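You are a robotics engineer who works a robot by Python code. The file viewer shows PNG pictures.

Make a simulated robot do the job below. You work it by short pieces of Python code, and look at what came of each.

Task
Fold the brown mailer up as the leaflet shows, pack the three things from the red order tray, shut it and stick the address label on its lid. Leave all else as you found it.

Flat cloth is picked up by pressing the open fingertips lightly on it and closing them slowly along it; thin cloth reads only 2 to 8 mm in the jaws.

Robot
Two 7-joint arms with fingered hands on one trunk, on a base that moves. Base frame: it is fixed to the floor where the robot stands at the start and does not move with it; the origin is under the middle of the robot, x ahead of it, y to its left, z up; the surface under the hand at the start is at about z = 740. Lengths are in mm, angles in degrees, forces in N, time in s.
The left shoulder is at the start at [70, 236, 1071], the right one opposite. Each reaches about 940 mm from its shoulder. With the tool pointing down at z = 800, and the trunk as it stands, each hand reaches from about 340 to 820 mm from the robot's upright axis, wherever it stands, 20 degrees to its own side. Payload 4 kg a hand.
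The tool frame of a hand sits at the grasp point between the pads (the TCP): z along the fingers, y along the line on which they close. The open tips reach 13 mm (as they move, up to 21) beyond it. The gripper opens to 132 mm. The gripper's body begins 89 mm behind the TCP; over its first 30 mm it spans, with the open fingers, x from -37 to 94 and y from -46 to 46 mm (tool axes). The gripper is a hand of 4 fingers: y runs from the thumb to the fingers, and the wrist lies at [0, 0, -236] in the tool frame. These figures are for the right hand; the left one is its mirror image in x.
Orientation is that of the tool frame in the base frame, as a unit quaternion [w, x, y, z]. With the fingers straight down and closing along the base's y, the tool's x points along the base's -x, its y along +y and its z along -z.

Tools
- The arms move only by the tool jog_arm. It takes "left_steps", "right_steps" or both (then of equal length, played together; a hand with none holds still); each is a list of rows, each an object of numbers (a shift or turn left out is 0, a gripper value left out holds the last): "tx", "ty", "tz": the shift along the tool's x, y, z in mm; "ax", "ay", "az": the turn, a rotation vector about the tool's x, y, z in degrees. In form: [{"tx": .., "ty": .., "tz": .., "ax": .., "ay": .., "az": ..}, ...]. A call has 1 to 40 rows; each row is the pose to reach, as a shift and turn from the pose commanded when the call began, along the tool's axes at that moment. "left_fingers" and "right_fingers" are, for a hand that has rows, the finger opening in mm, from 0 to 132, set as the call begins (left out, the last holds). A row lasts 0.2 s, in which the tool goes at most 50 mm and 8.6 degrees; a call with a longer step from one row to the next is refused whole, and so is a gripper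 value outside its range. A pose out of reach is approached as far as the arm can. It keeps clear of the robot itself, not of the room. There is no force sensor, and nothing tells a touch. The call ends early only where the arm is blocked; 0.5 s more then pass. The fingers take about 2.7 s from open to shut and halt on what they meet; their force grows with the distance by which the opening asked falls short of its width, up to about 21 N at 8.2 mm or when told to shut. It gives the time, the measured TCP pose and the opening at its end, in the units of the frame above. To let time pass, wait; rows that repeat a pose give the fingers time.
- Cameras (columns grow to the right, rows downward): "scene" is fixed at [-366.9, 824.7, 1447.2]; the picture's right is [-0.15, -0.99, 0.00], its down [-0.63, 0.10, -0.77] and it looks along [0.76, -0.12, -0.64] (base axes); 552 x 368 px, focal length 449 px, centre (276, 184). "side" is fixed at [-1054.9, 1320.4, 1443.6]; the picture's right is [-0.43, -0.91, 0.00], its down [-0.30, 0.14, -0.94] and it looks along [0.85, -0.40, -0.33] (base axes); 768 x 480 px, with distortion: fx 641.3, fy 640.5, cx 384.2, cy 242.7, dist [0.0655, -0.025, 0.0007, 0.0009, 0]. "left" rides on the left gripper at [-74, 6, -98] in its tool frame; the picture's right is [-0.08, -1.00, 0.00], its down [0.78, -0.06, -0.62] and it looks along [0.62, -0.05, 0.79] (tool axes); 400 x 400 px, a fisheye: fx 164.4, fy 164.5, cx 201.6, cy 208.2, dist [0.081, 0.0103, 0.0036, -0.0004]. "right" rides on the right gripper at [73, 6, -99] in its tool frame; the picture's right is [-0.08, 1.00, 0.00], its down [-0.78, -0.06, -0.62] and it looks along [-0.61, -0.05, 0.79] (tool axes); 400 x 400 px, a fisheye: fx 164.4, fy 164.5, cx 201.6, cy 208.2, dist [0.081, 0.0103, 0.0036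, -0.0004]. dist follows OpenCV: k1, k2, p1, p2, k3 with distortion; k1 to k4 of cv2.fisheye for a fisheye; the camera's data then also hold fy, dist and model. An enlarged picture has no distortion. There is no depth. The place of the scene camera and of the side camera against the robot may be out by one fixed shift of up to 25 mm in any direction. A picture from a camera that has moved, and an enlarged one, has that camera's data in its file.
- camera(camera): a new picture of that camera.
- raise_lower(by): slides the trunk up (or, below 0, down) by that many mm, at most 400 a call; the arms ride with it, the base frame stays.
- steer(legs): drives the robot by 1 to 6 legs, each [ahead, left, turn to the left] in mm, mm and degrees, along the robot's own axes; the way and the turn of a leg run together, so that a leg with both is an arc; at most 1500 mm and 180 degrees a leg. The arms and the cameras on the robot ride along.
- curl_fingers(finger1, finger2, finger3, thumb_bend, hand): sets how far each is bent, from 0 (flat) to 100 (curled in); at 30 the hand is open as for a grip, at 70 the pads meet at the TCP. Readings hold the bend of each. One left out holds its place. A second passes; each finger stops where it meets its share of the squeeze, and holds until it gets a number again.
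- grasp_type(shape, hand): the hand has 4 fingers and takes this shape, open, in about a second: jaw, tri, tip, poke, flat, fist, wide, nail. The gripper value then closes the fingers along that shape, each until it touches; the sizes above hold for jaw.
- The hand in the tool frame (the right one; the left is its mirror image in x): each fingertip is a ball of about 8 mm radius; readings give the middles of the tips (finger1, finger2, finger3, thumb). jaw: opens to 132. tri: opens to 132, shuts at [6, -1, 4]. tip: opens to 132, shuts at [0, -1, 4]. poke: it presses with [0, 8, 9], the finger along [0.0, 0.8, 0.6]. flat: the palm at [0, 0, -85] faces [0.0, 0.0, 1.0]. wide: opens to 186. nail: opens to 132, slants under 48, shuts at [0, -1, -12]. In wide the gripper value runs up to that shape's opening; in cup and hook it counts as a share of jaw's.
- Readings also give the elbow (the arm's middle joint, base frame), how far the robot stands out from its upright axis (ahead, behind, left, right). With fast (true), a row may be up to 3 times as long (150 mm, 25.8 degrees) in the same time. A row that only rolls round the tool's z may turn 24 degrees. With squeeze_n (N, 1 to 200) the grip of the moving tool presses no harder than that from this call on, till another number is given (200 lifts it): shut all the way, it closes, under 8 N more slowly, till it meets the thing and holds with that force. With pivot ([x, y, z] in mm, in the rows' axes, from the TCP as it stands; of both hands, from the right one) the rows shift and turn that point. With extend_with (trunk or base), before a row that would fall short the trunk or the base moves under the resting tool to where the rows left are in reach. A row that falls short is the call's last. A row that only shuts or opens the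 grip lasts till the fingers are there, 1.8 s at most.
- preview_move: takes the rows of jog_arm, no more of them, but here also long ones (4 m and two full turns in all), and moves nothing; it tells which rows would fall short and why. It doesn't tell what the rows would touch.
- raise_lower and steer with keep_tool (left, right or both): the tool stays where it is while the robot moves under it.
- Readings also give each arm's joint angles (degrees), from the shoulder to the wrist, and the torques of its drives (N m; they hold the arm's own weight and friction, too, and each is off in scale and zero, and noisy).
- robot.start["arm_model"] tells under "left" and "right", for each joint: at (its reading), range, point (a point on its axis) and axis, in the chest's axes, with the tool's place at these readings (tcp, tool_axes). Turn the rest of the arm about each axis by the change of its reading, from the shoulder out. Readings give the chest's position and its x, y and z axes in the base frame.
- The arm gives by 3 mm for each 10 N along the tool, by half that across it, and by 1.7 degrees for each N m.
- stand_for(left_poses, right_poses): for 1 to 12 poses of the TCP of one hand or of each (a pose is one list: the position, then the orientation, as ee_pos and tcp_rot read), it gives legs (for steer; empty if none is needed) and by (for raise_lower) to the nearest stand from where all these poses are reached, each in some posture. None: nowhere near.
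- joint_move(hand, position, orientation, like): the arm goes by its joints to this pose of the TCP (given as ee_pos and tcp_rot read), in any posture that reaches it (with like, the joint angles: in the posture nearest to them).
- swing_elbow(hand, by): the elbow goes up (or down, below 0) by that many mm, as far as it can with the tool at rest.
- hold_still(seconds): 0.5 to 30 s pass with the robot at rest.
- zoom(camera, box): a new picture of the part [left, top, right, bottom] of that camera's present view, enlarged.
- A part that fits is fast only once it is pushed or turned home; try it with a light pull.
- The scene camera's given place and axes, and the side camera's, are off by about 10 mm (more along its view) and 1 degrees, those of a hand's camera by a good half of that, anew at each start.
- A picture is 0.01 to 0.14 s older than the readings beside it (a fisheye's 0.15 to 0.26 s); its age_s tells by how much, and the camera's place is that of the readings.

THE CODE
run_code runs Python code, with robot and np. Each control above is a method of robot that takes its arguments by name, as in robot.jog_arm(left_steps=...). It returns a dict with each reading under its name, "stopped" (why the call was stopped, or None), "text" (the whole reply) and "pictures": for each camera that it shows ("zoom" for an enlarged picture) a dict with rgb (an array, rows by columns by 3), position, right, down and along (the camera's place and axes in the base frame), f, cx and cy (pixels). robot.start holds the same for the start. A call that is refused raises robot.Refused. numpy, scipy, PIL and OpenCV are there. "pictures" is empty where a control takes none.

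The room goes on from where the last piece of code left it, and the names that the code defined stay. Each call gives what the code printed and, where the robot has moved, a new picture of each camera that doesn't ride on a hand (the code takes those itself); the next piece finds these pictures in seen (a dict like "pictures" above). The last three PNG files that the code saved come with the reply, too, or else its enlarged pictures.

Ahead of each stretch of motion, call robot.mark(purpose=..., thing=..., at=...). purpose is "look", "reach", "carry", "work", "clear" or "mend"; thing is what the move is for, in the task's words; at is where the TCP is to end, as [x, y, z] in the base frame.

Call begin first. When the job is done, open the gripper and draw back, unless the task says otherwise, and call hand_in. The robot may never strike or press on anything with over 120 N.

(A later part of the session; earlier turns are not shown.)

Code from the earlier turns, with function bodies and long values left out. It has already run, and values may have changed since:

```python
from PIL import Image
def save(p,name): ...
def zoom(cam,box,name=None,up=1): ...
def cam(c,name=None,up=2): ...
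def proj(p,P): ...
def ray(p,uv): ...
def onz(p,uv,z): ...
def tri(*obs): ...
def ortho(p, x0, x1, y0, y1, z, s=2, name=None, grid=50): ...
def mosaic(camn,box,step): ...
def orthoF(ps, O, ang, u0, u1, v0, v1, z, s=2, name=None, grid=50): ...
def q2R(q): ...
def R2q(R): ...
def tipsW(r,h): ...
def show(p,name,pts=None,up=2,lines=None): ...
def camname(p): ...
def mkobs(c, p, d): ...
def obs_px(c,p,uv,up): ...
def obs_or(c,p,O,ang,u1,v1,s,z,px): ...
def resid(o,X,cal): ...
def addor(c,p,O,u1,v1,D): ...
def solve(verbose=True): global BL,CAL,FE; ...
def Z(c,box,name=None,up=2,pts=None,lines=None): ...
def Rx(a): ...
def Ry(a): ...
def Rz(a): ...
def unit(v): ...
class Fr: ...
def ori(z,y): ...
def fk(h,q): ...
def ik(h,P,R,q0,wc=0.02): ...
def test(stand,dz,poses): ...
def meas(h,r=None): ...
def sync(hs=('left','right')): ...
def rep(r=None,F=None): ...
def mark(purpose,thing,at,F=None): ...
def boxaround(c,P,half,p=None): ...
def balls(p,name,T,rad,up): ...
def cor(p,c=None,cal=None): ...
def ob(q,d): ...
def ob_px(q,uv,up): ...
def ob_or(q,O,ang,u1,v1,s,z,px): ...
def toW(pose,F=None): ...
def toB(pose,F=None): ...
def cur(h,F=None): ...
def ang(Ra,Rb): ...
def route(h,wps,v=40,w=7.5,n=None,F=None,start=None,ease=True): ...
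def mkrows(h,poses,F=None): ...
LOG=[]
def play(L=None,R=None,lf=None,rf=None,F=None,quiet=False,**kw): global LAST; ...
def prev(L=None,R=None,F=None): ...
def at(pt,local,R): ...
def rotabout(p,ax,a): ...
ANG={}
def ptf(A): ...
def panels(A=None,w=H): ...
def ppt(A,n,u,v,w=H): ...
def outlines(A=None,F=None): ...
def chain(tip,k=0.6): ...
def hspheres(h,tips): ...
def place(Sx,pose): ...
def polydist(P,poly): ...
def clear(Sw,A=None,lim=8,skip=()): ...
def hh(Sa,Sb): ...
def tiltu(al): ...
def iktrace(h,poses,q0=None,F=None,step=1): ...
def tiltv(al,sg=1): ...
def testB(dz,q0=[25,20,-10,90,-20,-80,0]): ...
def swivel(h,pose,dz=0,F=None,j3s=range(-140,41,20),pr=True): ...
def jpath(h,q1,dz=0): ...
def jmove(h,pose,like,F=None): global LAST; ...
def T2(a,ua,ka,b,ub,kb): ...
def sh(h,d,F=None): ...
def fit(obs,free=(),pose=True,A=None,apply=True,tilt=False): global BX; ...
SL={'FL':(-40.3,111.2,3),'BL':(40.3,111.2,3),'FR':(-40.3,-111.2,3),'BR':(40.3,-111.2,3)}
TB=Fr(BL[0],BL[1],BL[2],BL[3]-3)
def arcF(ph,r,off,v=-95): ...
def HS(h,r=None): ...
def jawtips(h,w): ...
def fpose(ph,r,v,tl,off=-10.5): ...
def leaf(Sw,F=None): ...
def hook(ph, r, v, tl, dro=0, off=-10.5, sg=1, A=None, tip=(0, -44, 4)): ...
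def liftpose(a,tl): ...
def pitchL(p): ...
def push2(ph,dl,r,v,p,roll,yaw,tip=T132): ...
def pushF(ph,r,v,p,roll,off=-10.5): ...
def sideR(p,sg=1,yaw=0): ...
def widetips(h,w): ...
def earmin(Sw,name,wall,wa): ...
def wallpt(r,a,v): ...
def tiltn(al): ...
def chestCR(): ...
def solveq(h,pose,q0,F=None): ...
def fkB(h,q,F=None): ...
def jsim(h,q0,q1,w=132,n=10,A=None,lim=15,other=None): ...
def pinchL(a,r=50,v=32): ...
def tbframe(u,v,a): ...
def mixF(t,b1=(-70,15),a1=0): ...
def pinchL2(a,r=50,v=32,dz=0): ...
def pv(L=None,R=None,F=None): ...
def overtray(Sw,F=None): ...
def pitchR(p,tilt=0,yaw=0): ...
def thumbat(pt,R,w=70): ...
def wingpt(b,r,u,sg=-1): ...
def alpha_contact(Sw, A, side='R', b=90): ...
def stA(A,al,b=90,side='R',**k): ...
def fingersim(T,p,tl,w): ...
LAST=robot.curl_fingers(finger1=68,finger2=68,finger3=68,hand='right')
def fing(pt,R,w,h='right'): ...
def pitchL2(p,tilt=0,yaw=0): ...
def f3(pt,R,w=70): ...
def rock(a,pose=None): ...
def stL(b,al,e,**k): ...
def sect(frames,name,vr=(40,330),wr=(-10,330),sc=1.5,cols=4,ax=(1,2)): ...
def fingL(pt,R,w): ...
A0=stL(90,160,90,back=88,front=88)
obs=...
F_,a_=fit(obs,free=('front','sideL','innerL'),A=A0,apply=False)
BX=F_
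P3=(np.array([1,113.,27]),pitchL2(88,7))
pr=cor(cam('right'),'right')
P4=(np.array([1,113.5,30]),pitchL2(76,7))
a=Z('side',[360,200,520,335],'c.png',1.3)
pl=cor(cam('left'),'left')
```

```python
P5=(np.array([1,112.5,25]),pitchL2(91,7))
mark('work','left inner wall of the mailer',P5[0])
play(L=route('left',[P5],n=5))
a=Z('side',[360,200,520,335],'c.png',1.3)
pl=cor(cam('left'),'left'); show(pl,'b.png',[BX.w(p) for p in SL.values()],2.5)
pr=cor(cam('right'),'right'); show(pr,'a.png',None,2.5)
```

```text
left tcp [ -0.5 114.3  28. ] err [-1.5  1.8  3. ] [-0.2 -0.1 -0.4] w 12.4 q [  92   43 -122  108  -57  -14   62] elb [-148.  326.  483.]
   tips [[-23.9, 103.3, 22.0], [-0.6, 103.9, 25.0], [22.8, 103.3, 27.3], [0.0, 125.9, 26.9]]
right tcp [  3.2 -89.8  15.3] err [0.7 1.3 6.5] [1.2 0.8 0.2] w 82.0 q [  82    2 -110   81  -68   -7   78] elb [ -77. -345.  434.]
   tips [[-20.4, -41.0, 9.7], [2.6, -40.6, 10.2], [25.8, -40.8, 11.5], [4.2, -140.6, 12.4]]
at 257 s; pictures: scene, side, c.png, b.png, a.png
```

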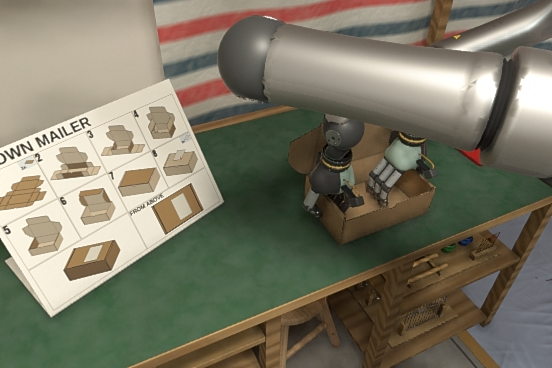

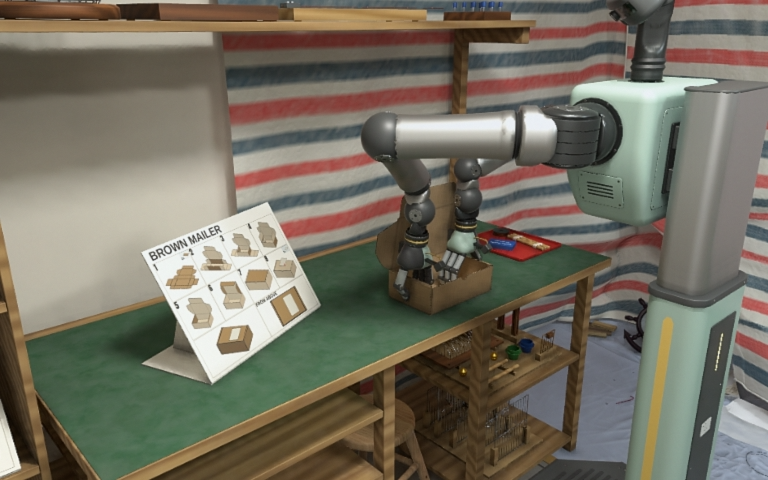

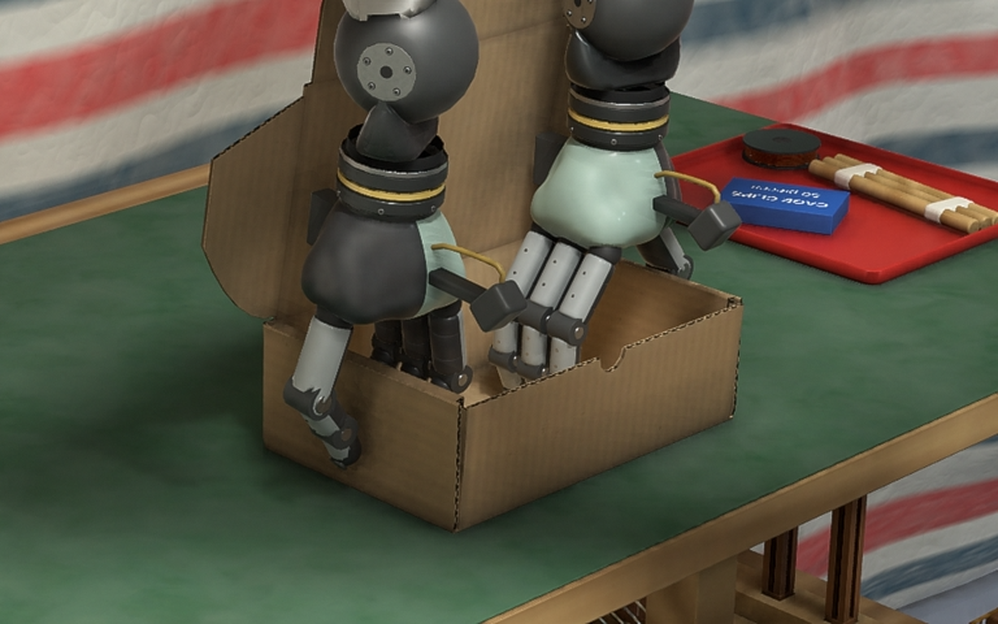

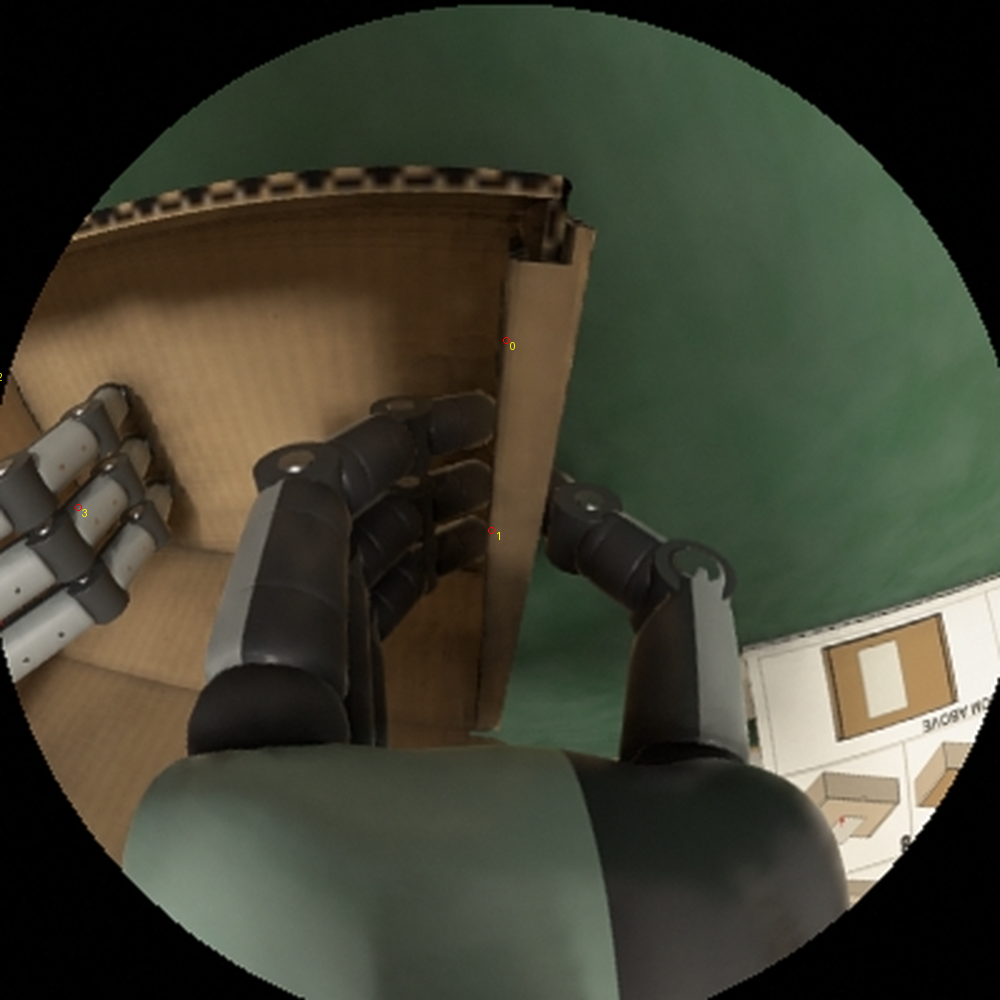

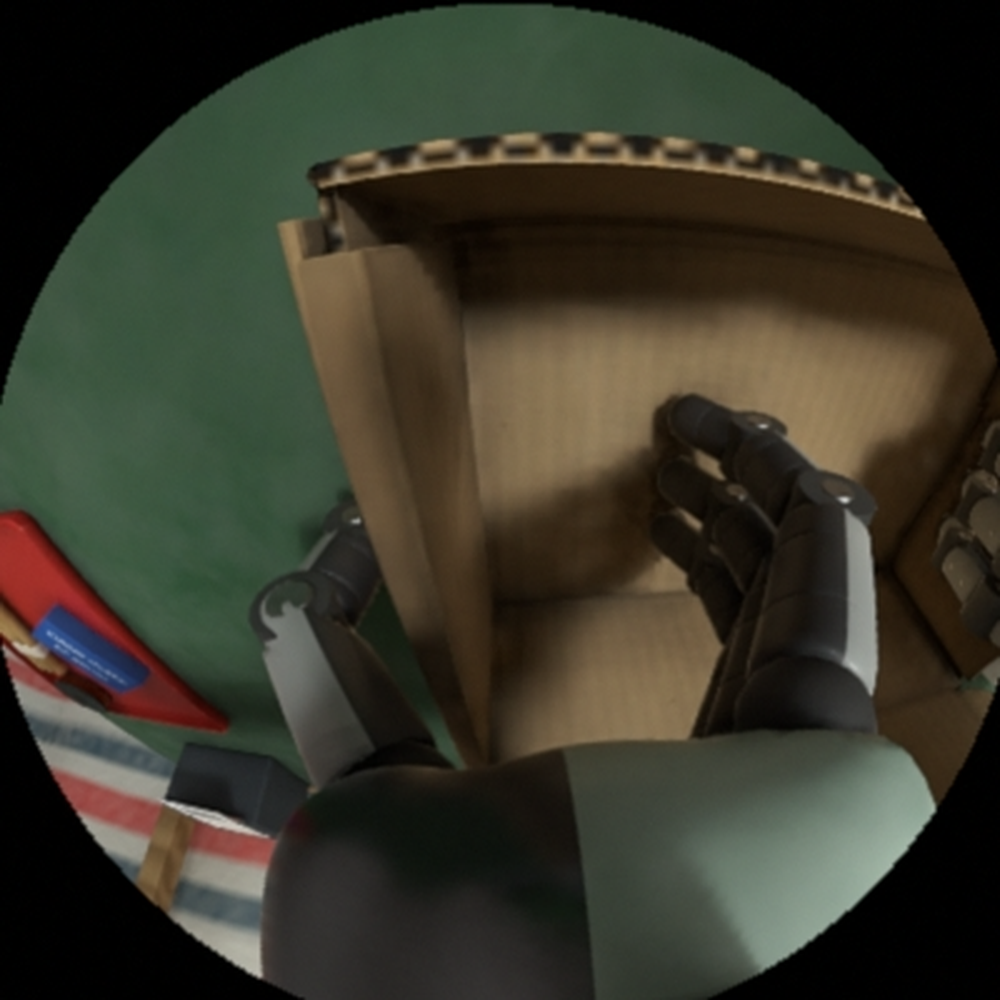

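```python
P6=(np.array([1,112.,36]),pitchL2(90,7))
mark('clear','left side wall of the mailer',P6[0])
play(L=[(np.array([1,113.,27]),pitchL2(91,7)),(np.array([1,113.,28]),pitchL2(91,7)),P6],lf=32)
a=Z('side',[360,200,520,335],'c.png',1.3)
pl=cor(cam('left'),'left'); show(pl,'b.png',[BX.w(p) for p in SL.values()],2.5)
pr=cor(cam('right'),'right'); show(pr,'a.png',None,2.5)
```

```text
left tcp [  0.3 111.9  35.4] err [-0.7 -0.1 -0.6] [ 0.1 -0.1 -0.2] w 32.7 q [  93   44 -122  109  -58  -14   62] elb [-150.  332.  489.]
   tips [[-22.1, 89.1, 27.3], [0.5, 87.5, 30.1], [23.6, 87.7, 33.4], [0.6, 139.2, 31.8]]
right tcp [  3.2 -89.7  15.8] err [0.8 1.4 7. ] [1.4 0.9 0.2] w 82.7 q [  82    2 -110   81  -68   -7   78] elb [ -75. -347.  433.]
   tips [[-21.2, -41.5, 9.1], [2.6, -40.5, 10.8], [25.9, -40.7, 12.0], [4.3, -140.5, 12.7]]
at 258 s; pictures: scene, side, c.png, b.png, a.png
```

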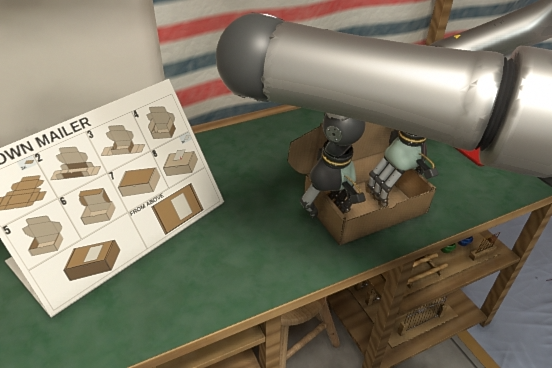

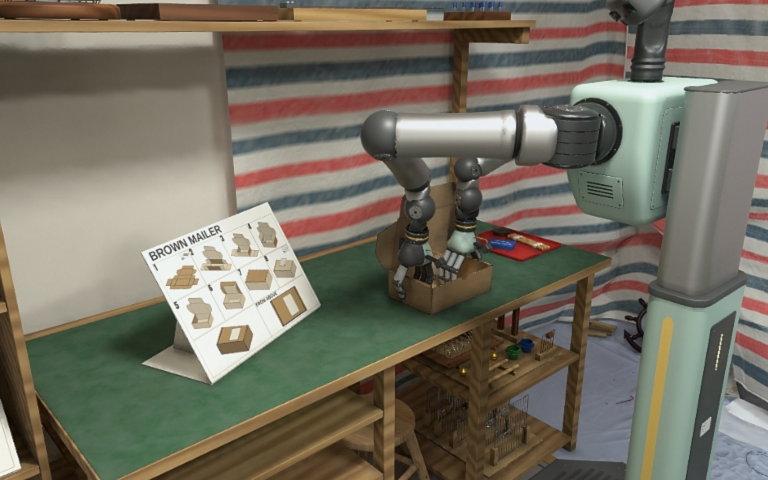

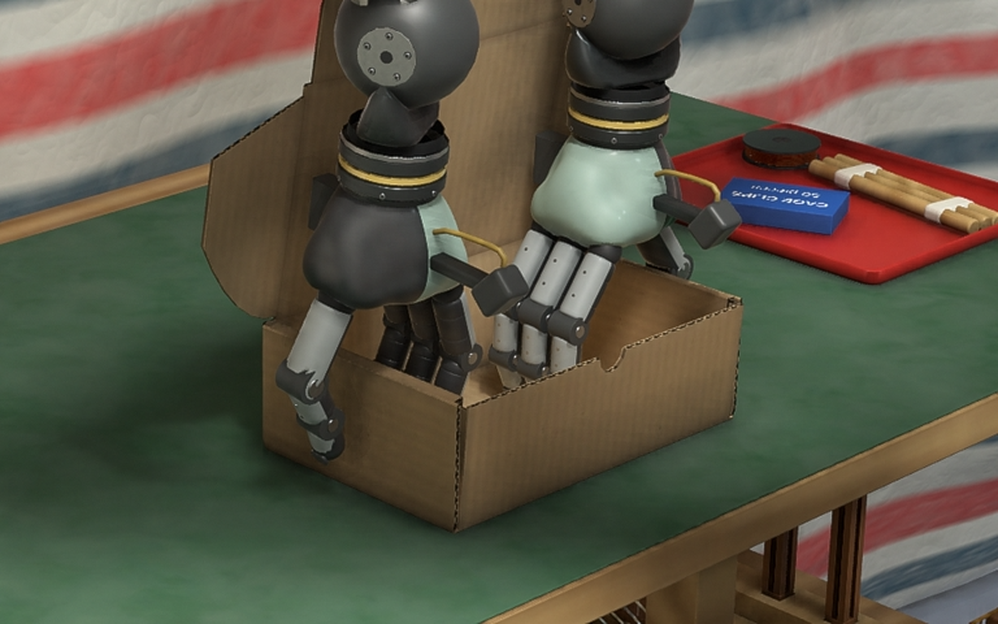

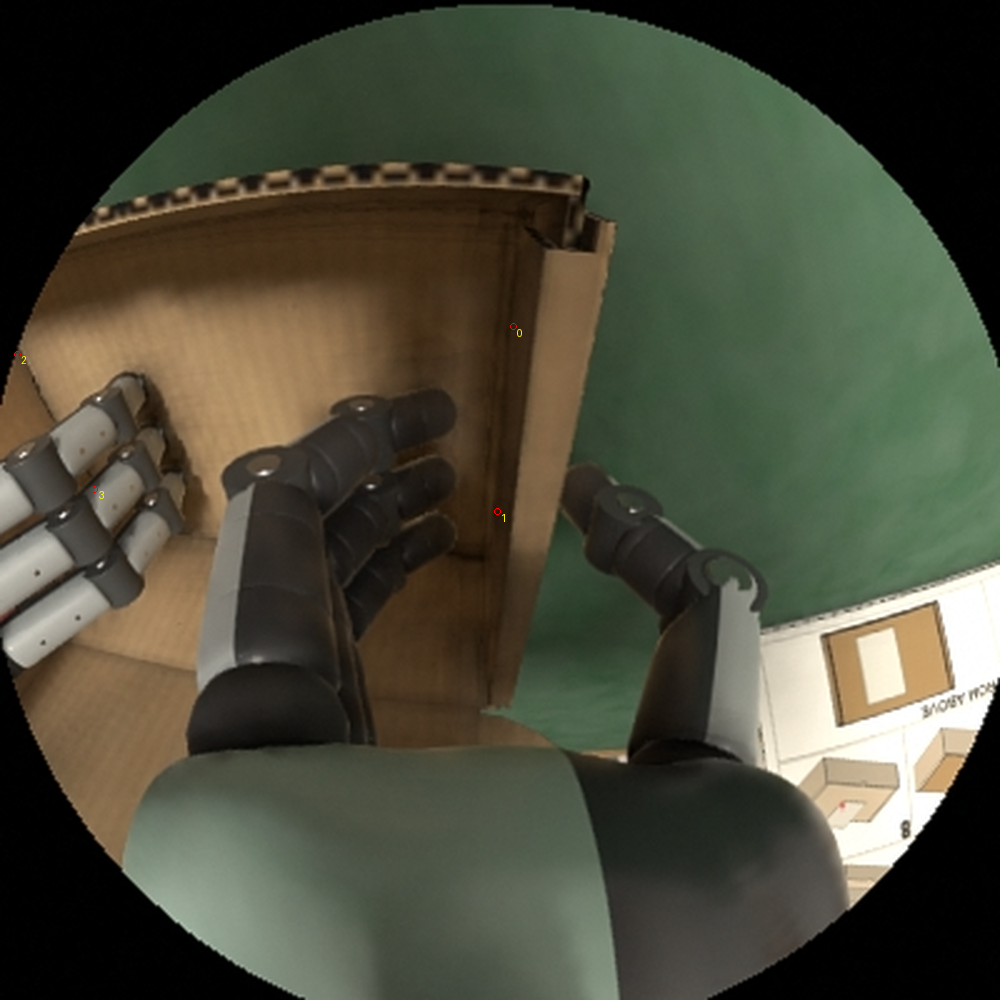

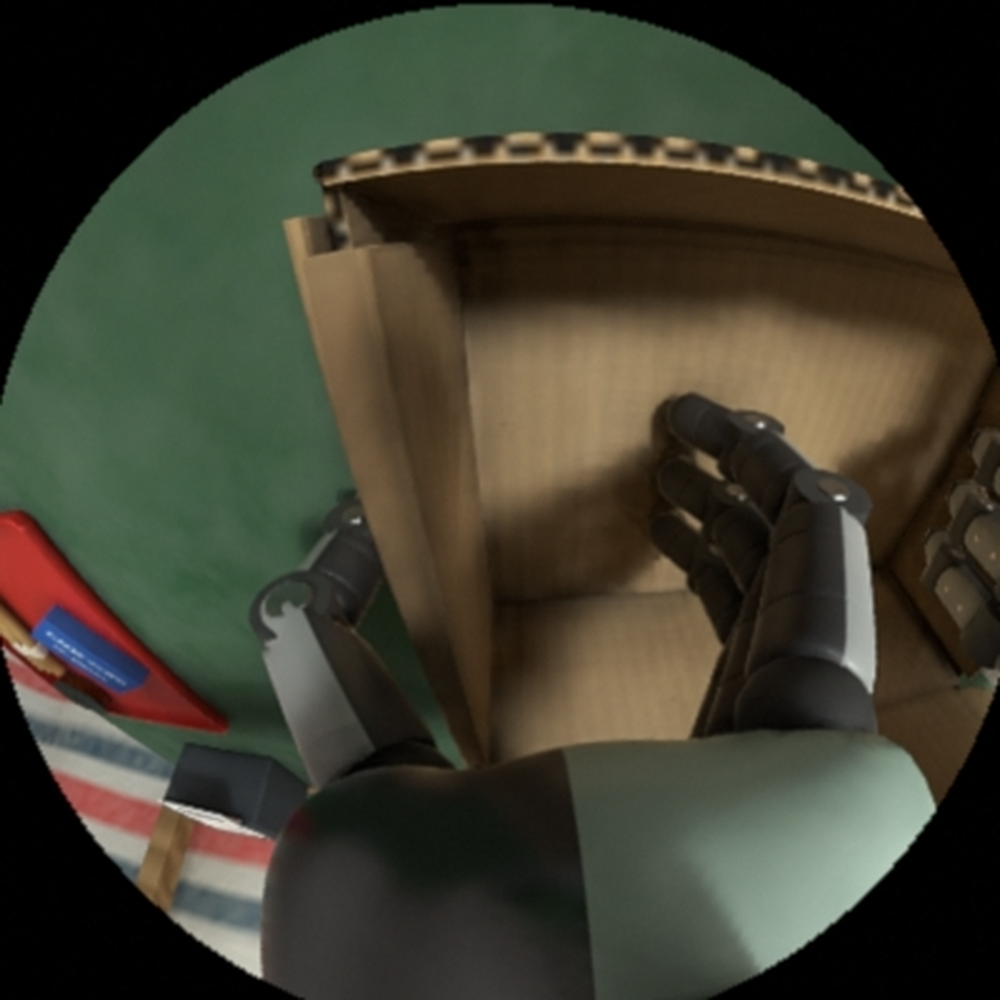

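```python
RL=pitchL2(90,3);RR=pitchR(90,3)
pL=fing((2,113.5,81),RL,32);pR=fing((2,-113.5,81),RR,82)
Lw=[(np.array([1,113,88.]),RL),(np.array([1,118,103.]),RL),(pL[0]+(0,-3,19),RL),(pL[0]+(0,0,9),RL)]
Rw=[(np.array([2,-95,80.]),RR),(np.array([2,-112,102.]),RR),(pR[0]+(0,8,19),RR),(pR[0]+(0,0,9),RR)]
L=route('left',Lw,n=9)+route('left',[pL],n=2,start=Lw[-1]);R=route('right',Rw,n=9)+route('right',[pR],n=2,start=Rw[-1])
print(pv(L,R))
SR=hspheres('right',jawtips('right',82));SLh=hspheres('left',jawtips('left',32));A=stL(90,180,90)
for l,r in zip(L,R): print(l[0].round(0),clear(place(SLh,l),A,5),r[0].round(0),clear(place(SR,r),A,5))
```

```text
every row is in reach
[  1. 112.  41.] {} [  2. -91.  18.] {'base': ('tip1', 0.1), 'table': ('tip1', 3.1)}
[  1. 112.  52.] {} [  2. -92.  37.] {}
[  1. 112.  65.] {} [  2. -93.  57.] {}
[  1. 113.  77.] {} [  2. -95.  76.] {}
[  1. 113.  90.] {} [   2. -103.   96.] {}
[  1. 117. 103.] {} [   2. -120.  103.] {}
[  2. 130. 105.] {} [   2. -143.  105.] {}
[  2. 137. 102.] {} [   2. -158.  103.] {}
[  2. 138.  95.] {'sideL': ('tip1', 4.1), 'spineL': ('tip1', 3.4), 'innerL': ('tip1', 3.6)} [   2. -162.   95.] {'sideR': ('tip1', 4.1), 'spineR': ('tip1', 2.4), 'innerR': ('tip1', 2.4)}
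[  2. 138.  90.] {'earFL': ('tip1', 4.7), 'sideL': ('tip1', -0.1), 'spineL': ('tip1', -1.1), 'innerL': ('tip1', -0.8)} [   2. -162.   90.] {'earFR': ('tip1', 4.7), 'sideR': ('tip1', -0.1), 'spineR': ('tip1', -2.0), 'innerR': ('tip1', -2.0)}
[  2. 138.  86.] {'earFL': ('tip1', 0.6), 'earBL': ('tip3', 1.2), 'sideL': ('tip1', -3.7), 'spineL': ('tip1', -5.6), 'innerL': ('tip1', -5.0)} [   2. -162.   86.] {'earFR': ('tip1', 0.5), 'earBR': ('tip3', 1.2), 'sideR': ('tip1', -3.7), 'spineR': ('tip1', -6.5), 'innerR': ('tip1', -6.0)}
at 258 s; pictures: scene, side
```

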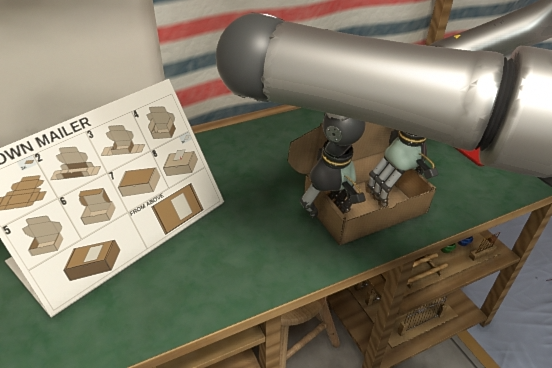

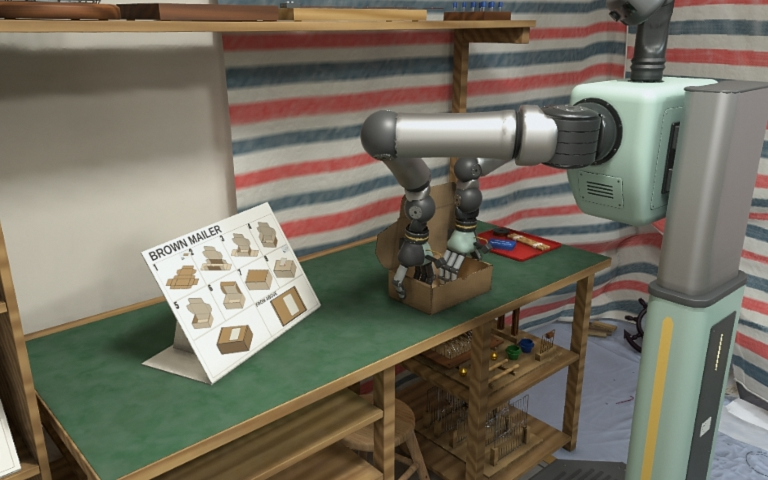

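```python
mark('work','side walls of the mailer (press tabs into slots)',pL[0])
play(L=L[:9],R=R[:9])
a=Z('side',[360,200,520,335],'c.png',1.3,lines=outlines(A))
pl=cor(cam('left'),'left'); show(pl,'b.png',[BX.w((u,113.5,78)) for u in (-70,-23,0,23,70)],2.5)
pr=cor(cam('right'),'right'); show(pr,'a.png',[BX.w((u,-113.5,78)) for u in (-70,-23,0,23,70)],2.5)
```

```text
left tcp [  1.8 137.3  95.4] err [ 0.  -0.2  0.5] [ 0.1 -0.  -0.1] w 32.7 q [ 102   48 -121  111  -65   -3   61] elb [-171.  349.  523.]
   tips [[-21.1, 114.5, 88.9], [1.6, 112.9, 90.1], [24.9, 113.2, 91.7], [1.7, 164.6, 91.8]]
right tcp [   0.9 -162.2   94.3] err [-0.9  0.3 -0.6] [ 0.  -0.  -0.2] w 82.7 q [  96   14 -111  100  -69   -1   85] elb [ -74. -422.  509.]
   tips [[-21.3, -113.7, 87.8], [1.2, -113.0, 89.0], [24.4, -113.6, 90.6], [1.0, -213.0, 91.5]]
at 261 s; pictures: scene, side, c.png, b.png, a.png
```

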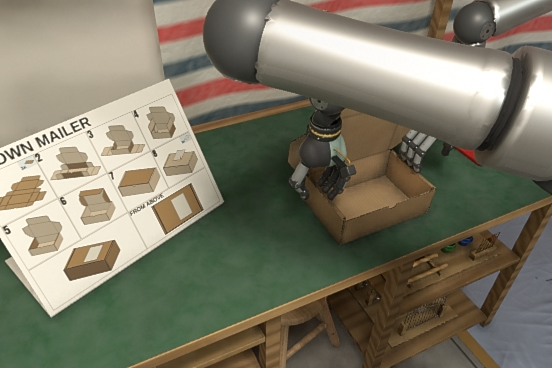

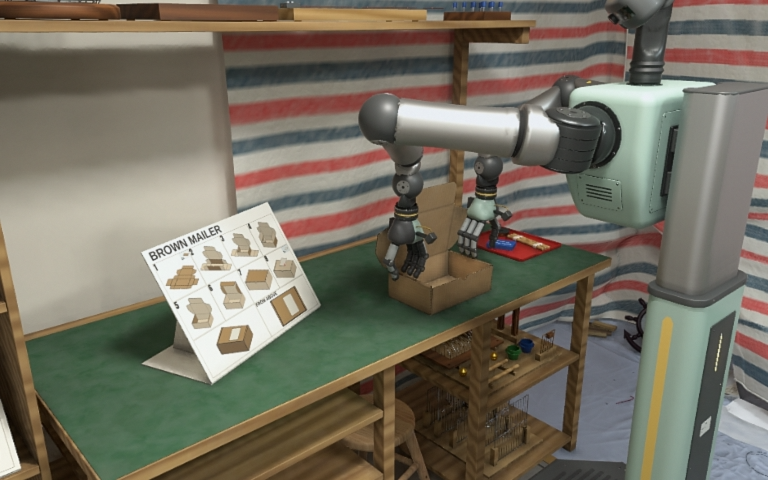

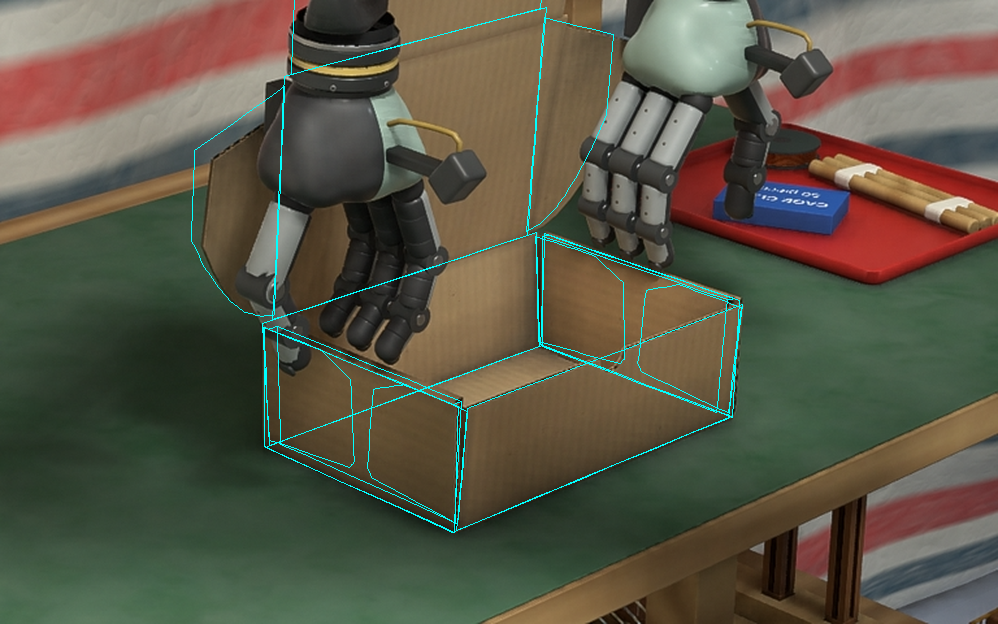

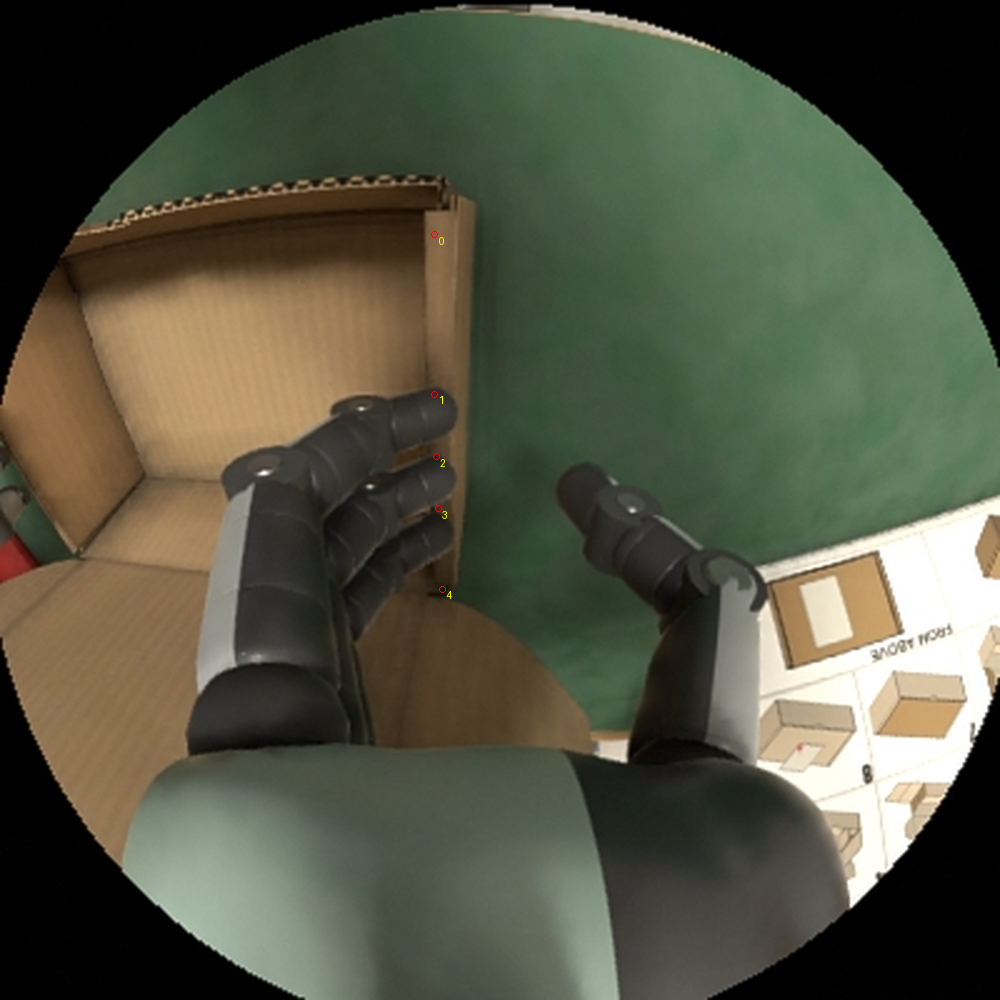

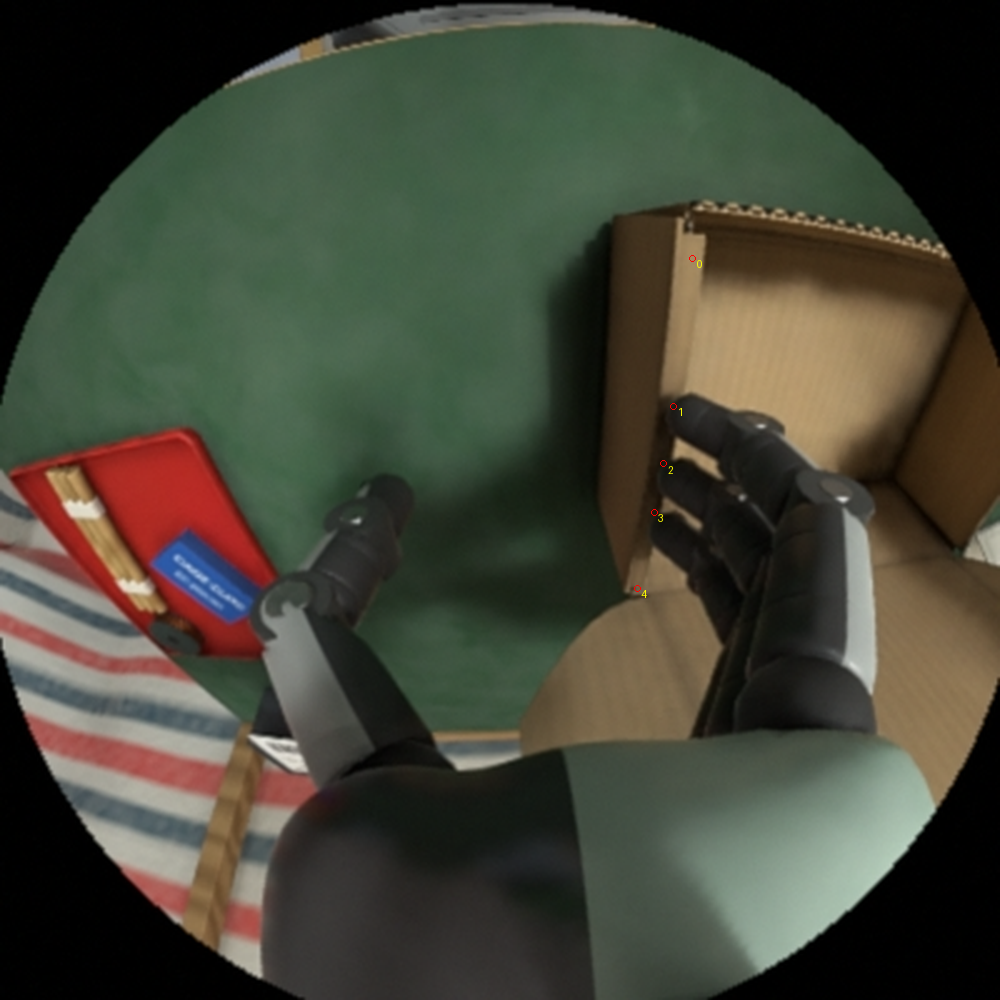

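```python
ptray2=pr
pL=fing((2,114.3,80.5),pitchL2(90,1),32);pR=fing((3,-113.8,80.5),pitchR(90,1),82)
play(L=route('left',[pL],n=3),R=route('right',[pR],n=3))
a=Z('side',[360,200,520,335],'c.png',1.3)
pl=cor(cam('left'),'left'); show(pl,'b.png',None,2.5)
pr=cor(cam('right'),'right'); show(pr,'a.png',None,2.5)
```

```text
left tcp [  3.2 137.3  91.2] err [ 1.3 -1.   5.7] [-0.2 -0.1 -0.1] w 32.7 q [ 101   47 -121  108  -65   -1   59] elb [-163.  343.  520.]
   tips [[-19.4, 115.5, 87.1], [2.7, 114.6, 86.7], [26.2, 113.2, 86.9], [3.1, 164.6, 87.5]]
right tcp [   2.8 -161.3   88.9] err [-0.1  1.5  3.4] [0.5 0.2 0. ] w 82.2 q [  95   14 -111   97  -69    1   83] elb [ -75. -421.  503.]
   tips [[-19.8, -112.8, 83.6], [2.7, -112.0, 83.9], [26.0, -112.6, 84.7], [3.1, -212.0, 85.7]]
at 262 s; pictures: scene, side, c.png, b.png, a.png
```

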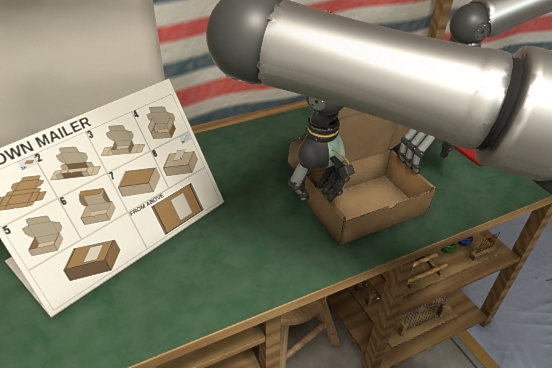

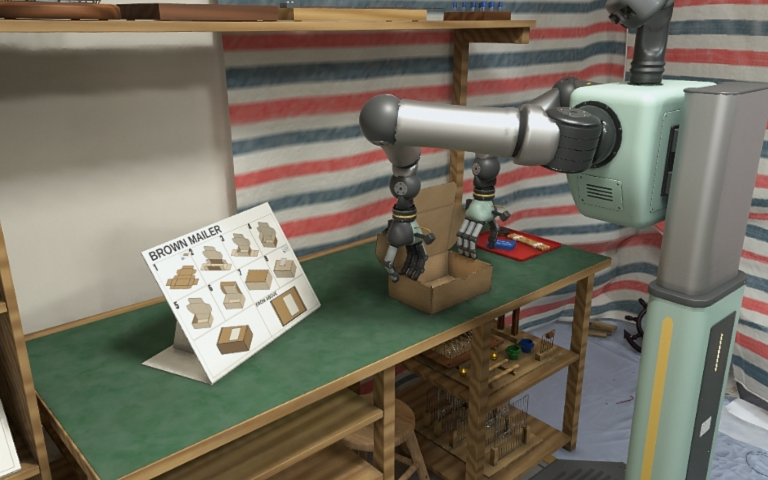

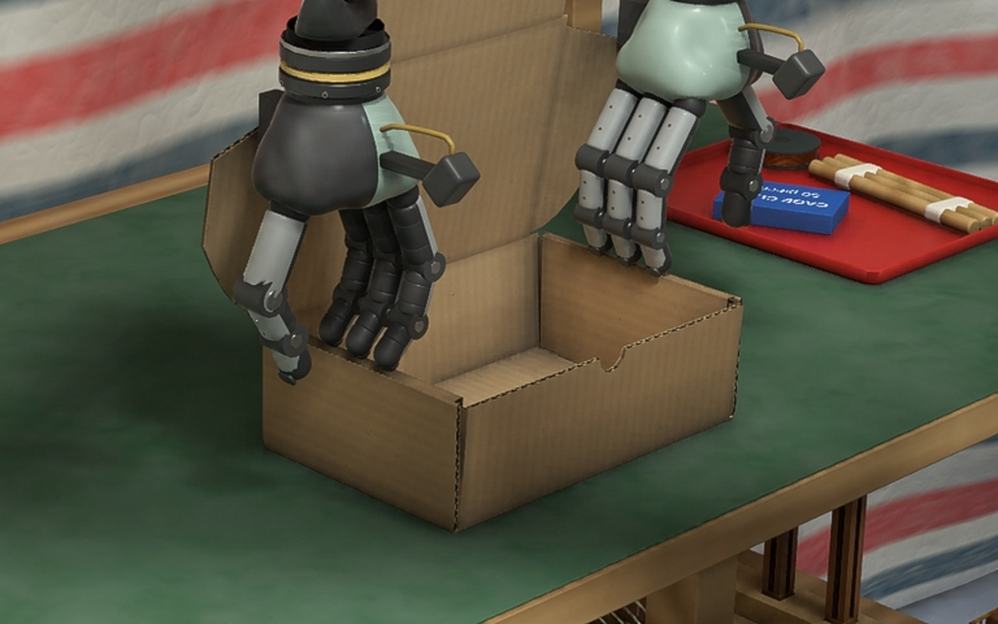

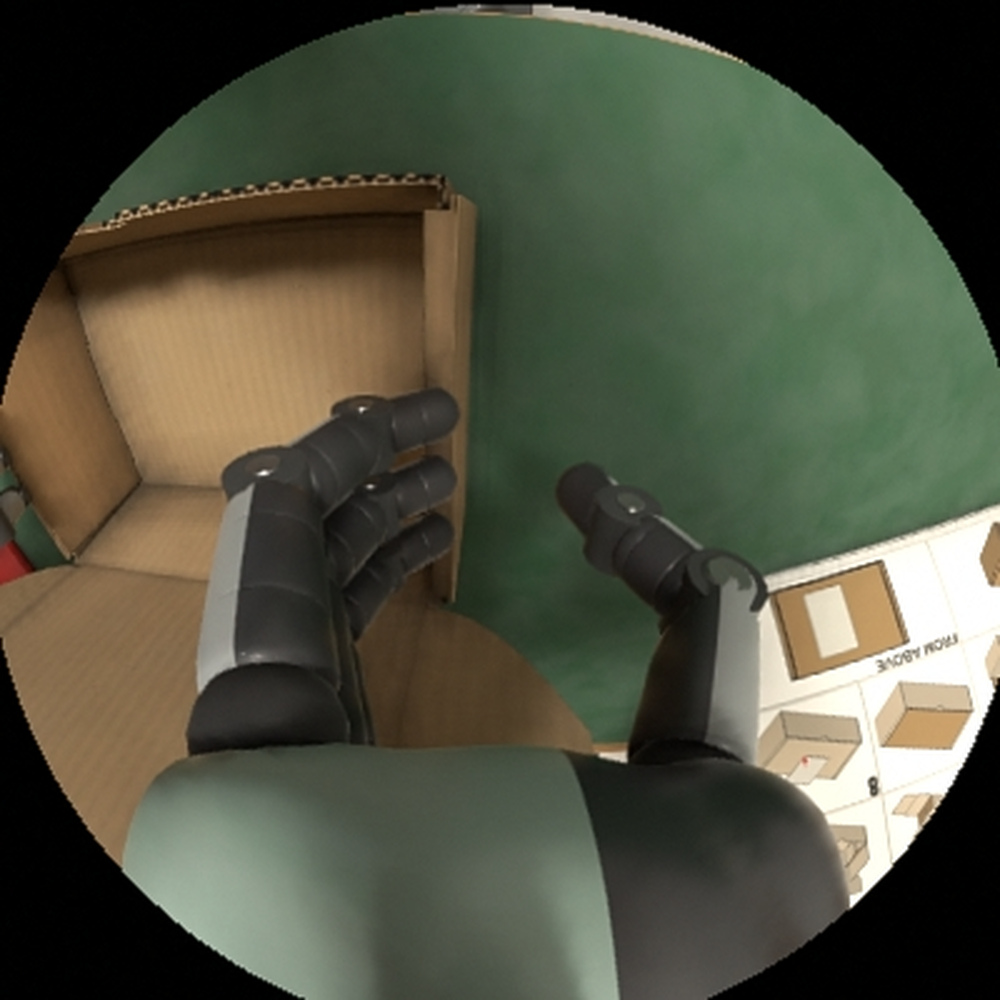

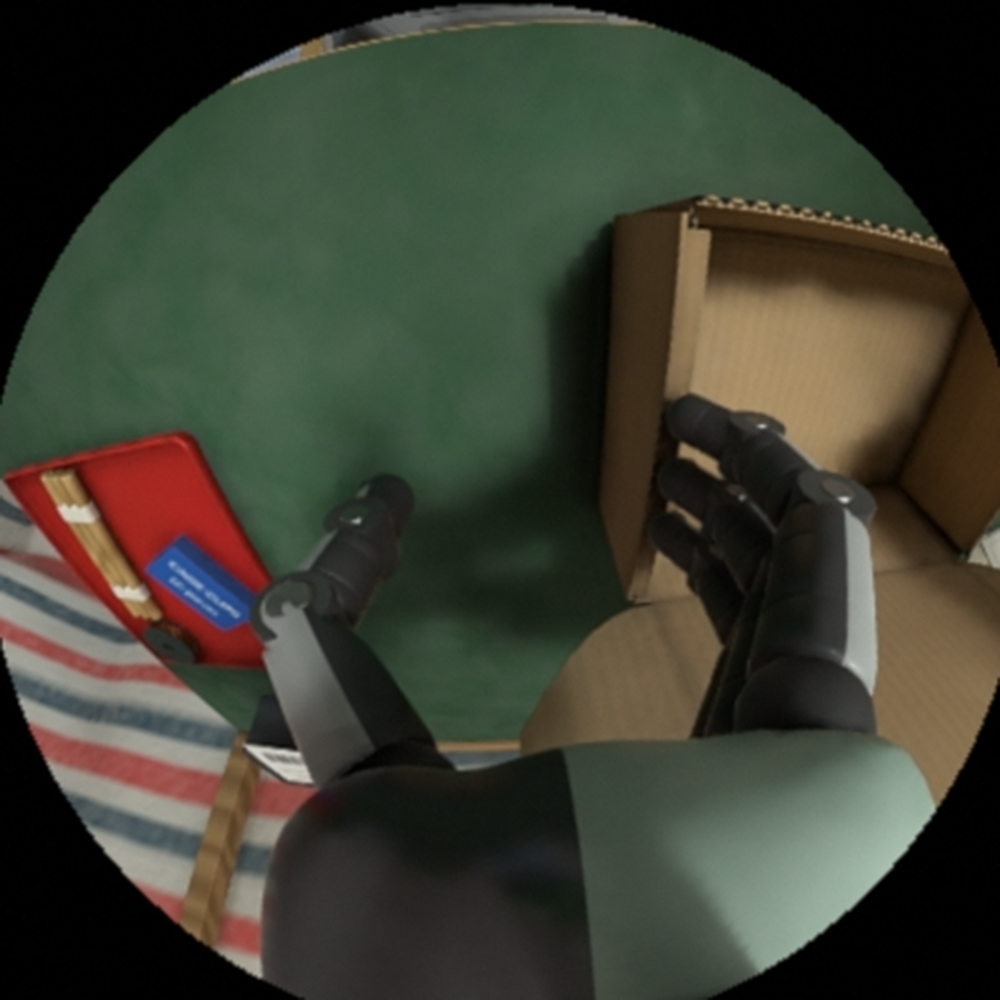

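```python
for i,r in enumerate(LOG):
    if 'right_fingertips' not in r: continue
    tr=TB.b(tipsW(r,'right'));tl=TB.b(tipsW(r,'left'))
    if 80<tr[1,2]<92 or tl[:3,2].min()<13: print(i,r.get('time'),'R',tr[:3,2].round(1),r['right_gripper_width'],'L',tl[:3,2].round(1),r['left_gripper_width'])
z1=zoom('right',[345,120,390,200]);print(z1['f'],z1['rgb'].shape);show(z1,'a.png',None,1.2)
z2=zoom('left',[15,110,70,200]);print(z2['f'],z2['rgb'].shape);show(z2,'b.png',None,1.2)
z3=Z('side',[420,270,490,315],'c.png',1.5)
```

```text
1 None R [43.5 26.6 42.6] 42.0 L [10.  10.5  9.5] 88.9
2 None R [21.7 15.  22.4] 46.3 L [ 9.6 10.1  9.2] 90.2
3 None R [74.5 54.7 69.4] 42.0 L [10.3 10.8 10.8] 90.6
4 None R [40.1 22.6 35.1] 46.7 L [10.5 10.1 11.6] 90.0
5 None R [53.6 35.5 48.5] 41.9 L [9.8 9.2 9.5] 90.0
6 None R [53.8 16.5 55.8] 41.9 L [8.4 8.7 9.1] 117.8
7 None R [53.9 16.6 55.9] 41.9 L [7.8 7.9 7.5] 131.6
8 None R [31.5 31.5 31.2] 52.3 L [7.8 7.9 8.6] 132.2
9 None R [63.3 63.3 63.1] 58.1 L [5.2 6.9 7.6] 132.1
10 None R [89.1 89.2 89.3] 54.9 L [9.  7.7 9.5] 131.7
11 None R [78.4 78.5 78.6] 55.7 L [8.8 8.4 9.2] 131.8
12 None R [67.7 67.6 67.5] 56.0 L [8.  8.6 9.4] 131.8
64 None R [83.2 85.4 88.6] 31.2 L [45.4 47.1 50. ] 1.7
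86 None R [87.8 89.  90.6] 82.7 L [88.9 90.1 91.7] 32.7
87 None R [83.6 83.9 84.7] 82.2 L [87.1 86.7 86.9] 32.7
192.1 (400, 400, 3)
191.9 (400, 400, 3)
at 262 s; pictures: a.png, b.png, c.png
```

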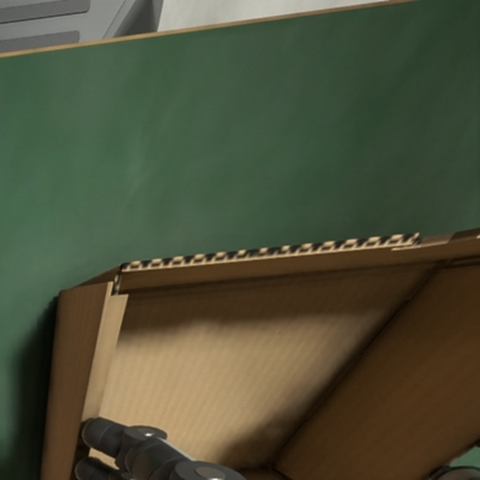

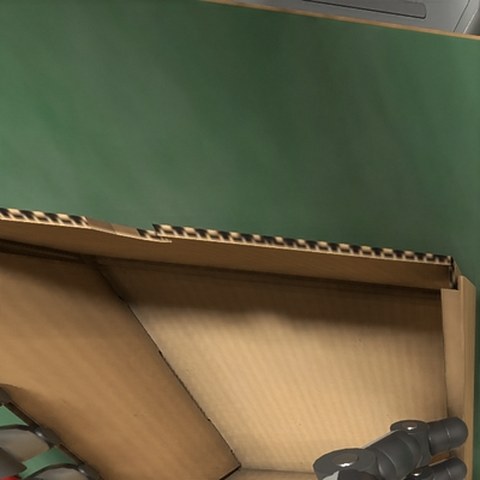

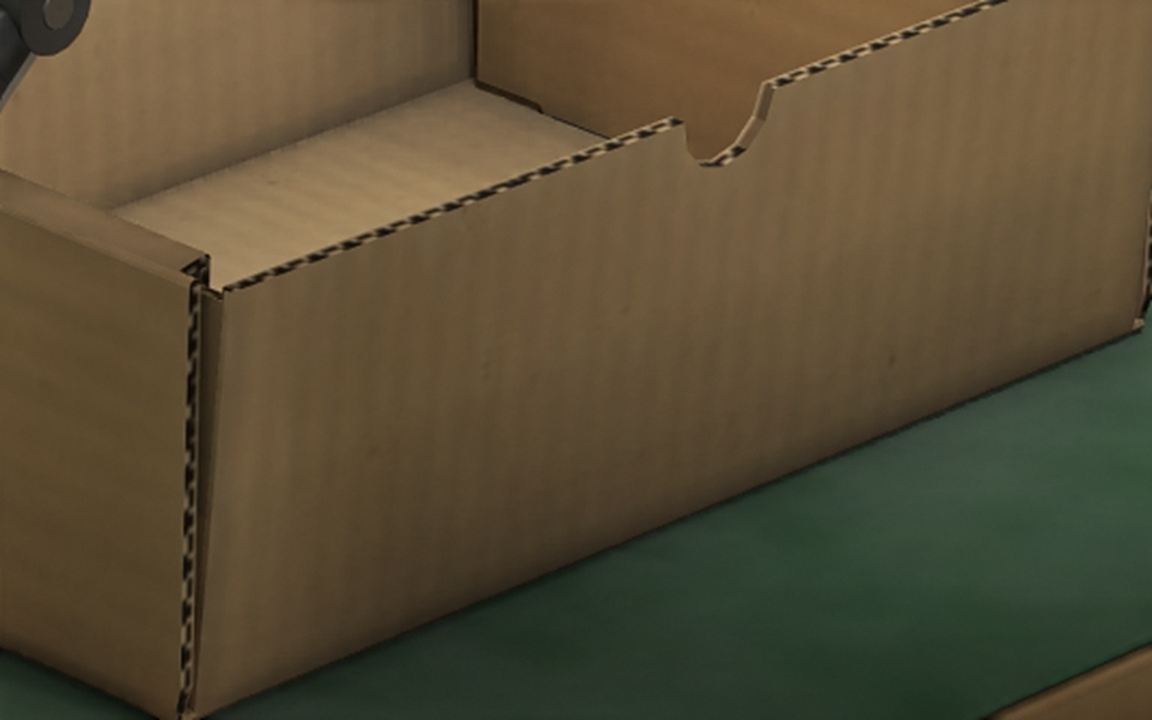

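```python
def enh(p,box,up,name=None,lo=1,hi=99,gam=0.7):
    im=np.asarray(p['rgb']).astype(float)[box[1]:box[3],box[0]:box[2]]
    a_,b_=np.percentile(im,[lo,hi]);im=np.clip((im-a_)/(b_-a_),0,1)**gam*255
    I=Image.fromarray(im.astype(np.uint8)).resize((int(im.shape[1]*up),int(im.shape[0]*up)),Image.BICUBIC)
    if name:I.save(name)
    return I
for bx in ([330,120,370,180],[345,140,365,160],[300,120,340,180]):
    z=zoom('right',bx);print(bx,z['f'],z['cx'],z['cy'],np.round(z['along'],2))
zs=[zoom('right',[345,120,390,200]) for i in range(6)]
z1=dict(zs[0],rgb=np.mean([np.asarray(z['rgb'],float) for z in zs],0))
enh(z1,(200,190,400,400),5,'a.png')
zs=[zoom('left',[15,110,70,200]) for i in range(6)]
z2=dict(zs[0],rgb=np.mean([np.asarray(z['rgb'],float) for z in zs],0))
enh(z2,(40,190,240,400),5,'b.png')
z3=Z('side',[424,272,444,287],'c.png',1.2)
```

```text
[330, 120, 370, 180] 665.4 -618.7 534.5 [ 0.61  0.14 -0.78]
[345, 140, 365, 160] 1378.4 -1524.4 857.1 [ 0.61  0.14 -0.78]
[300, 120, 340, 180] 764.2 -481.1 544.8 [ 0.61  0.14 -0.78]
at 262 s; pictures: a.png, b.png, c.png
```

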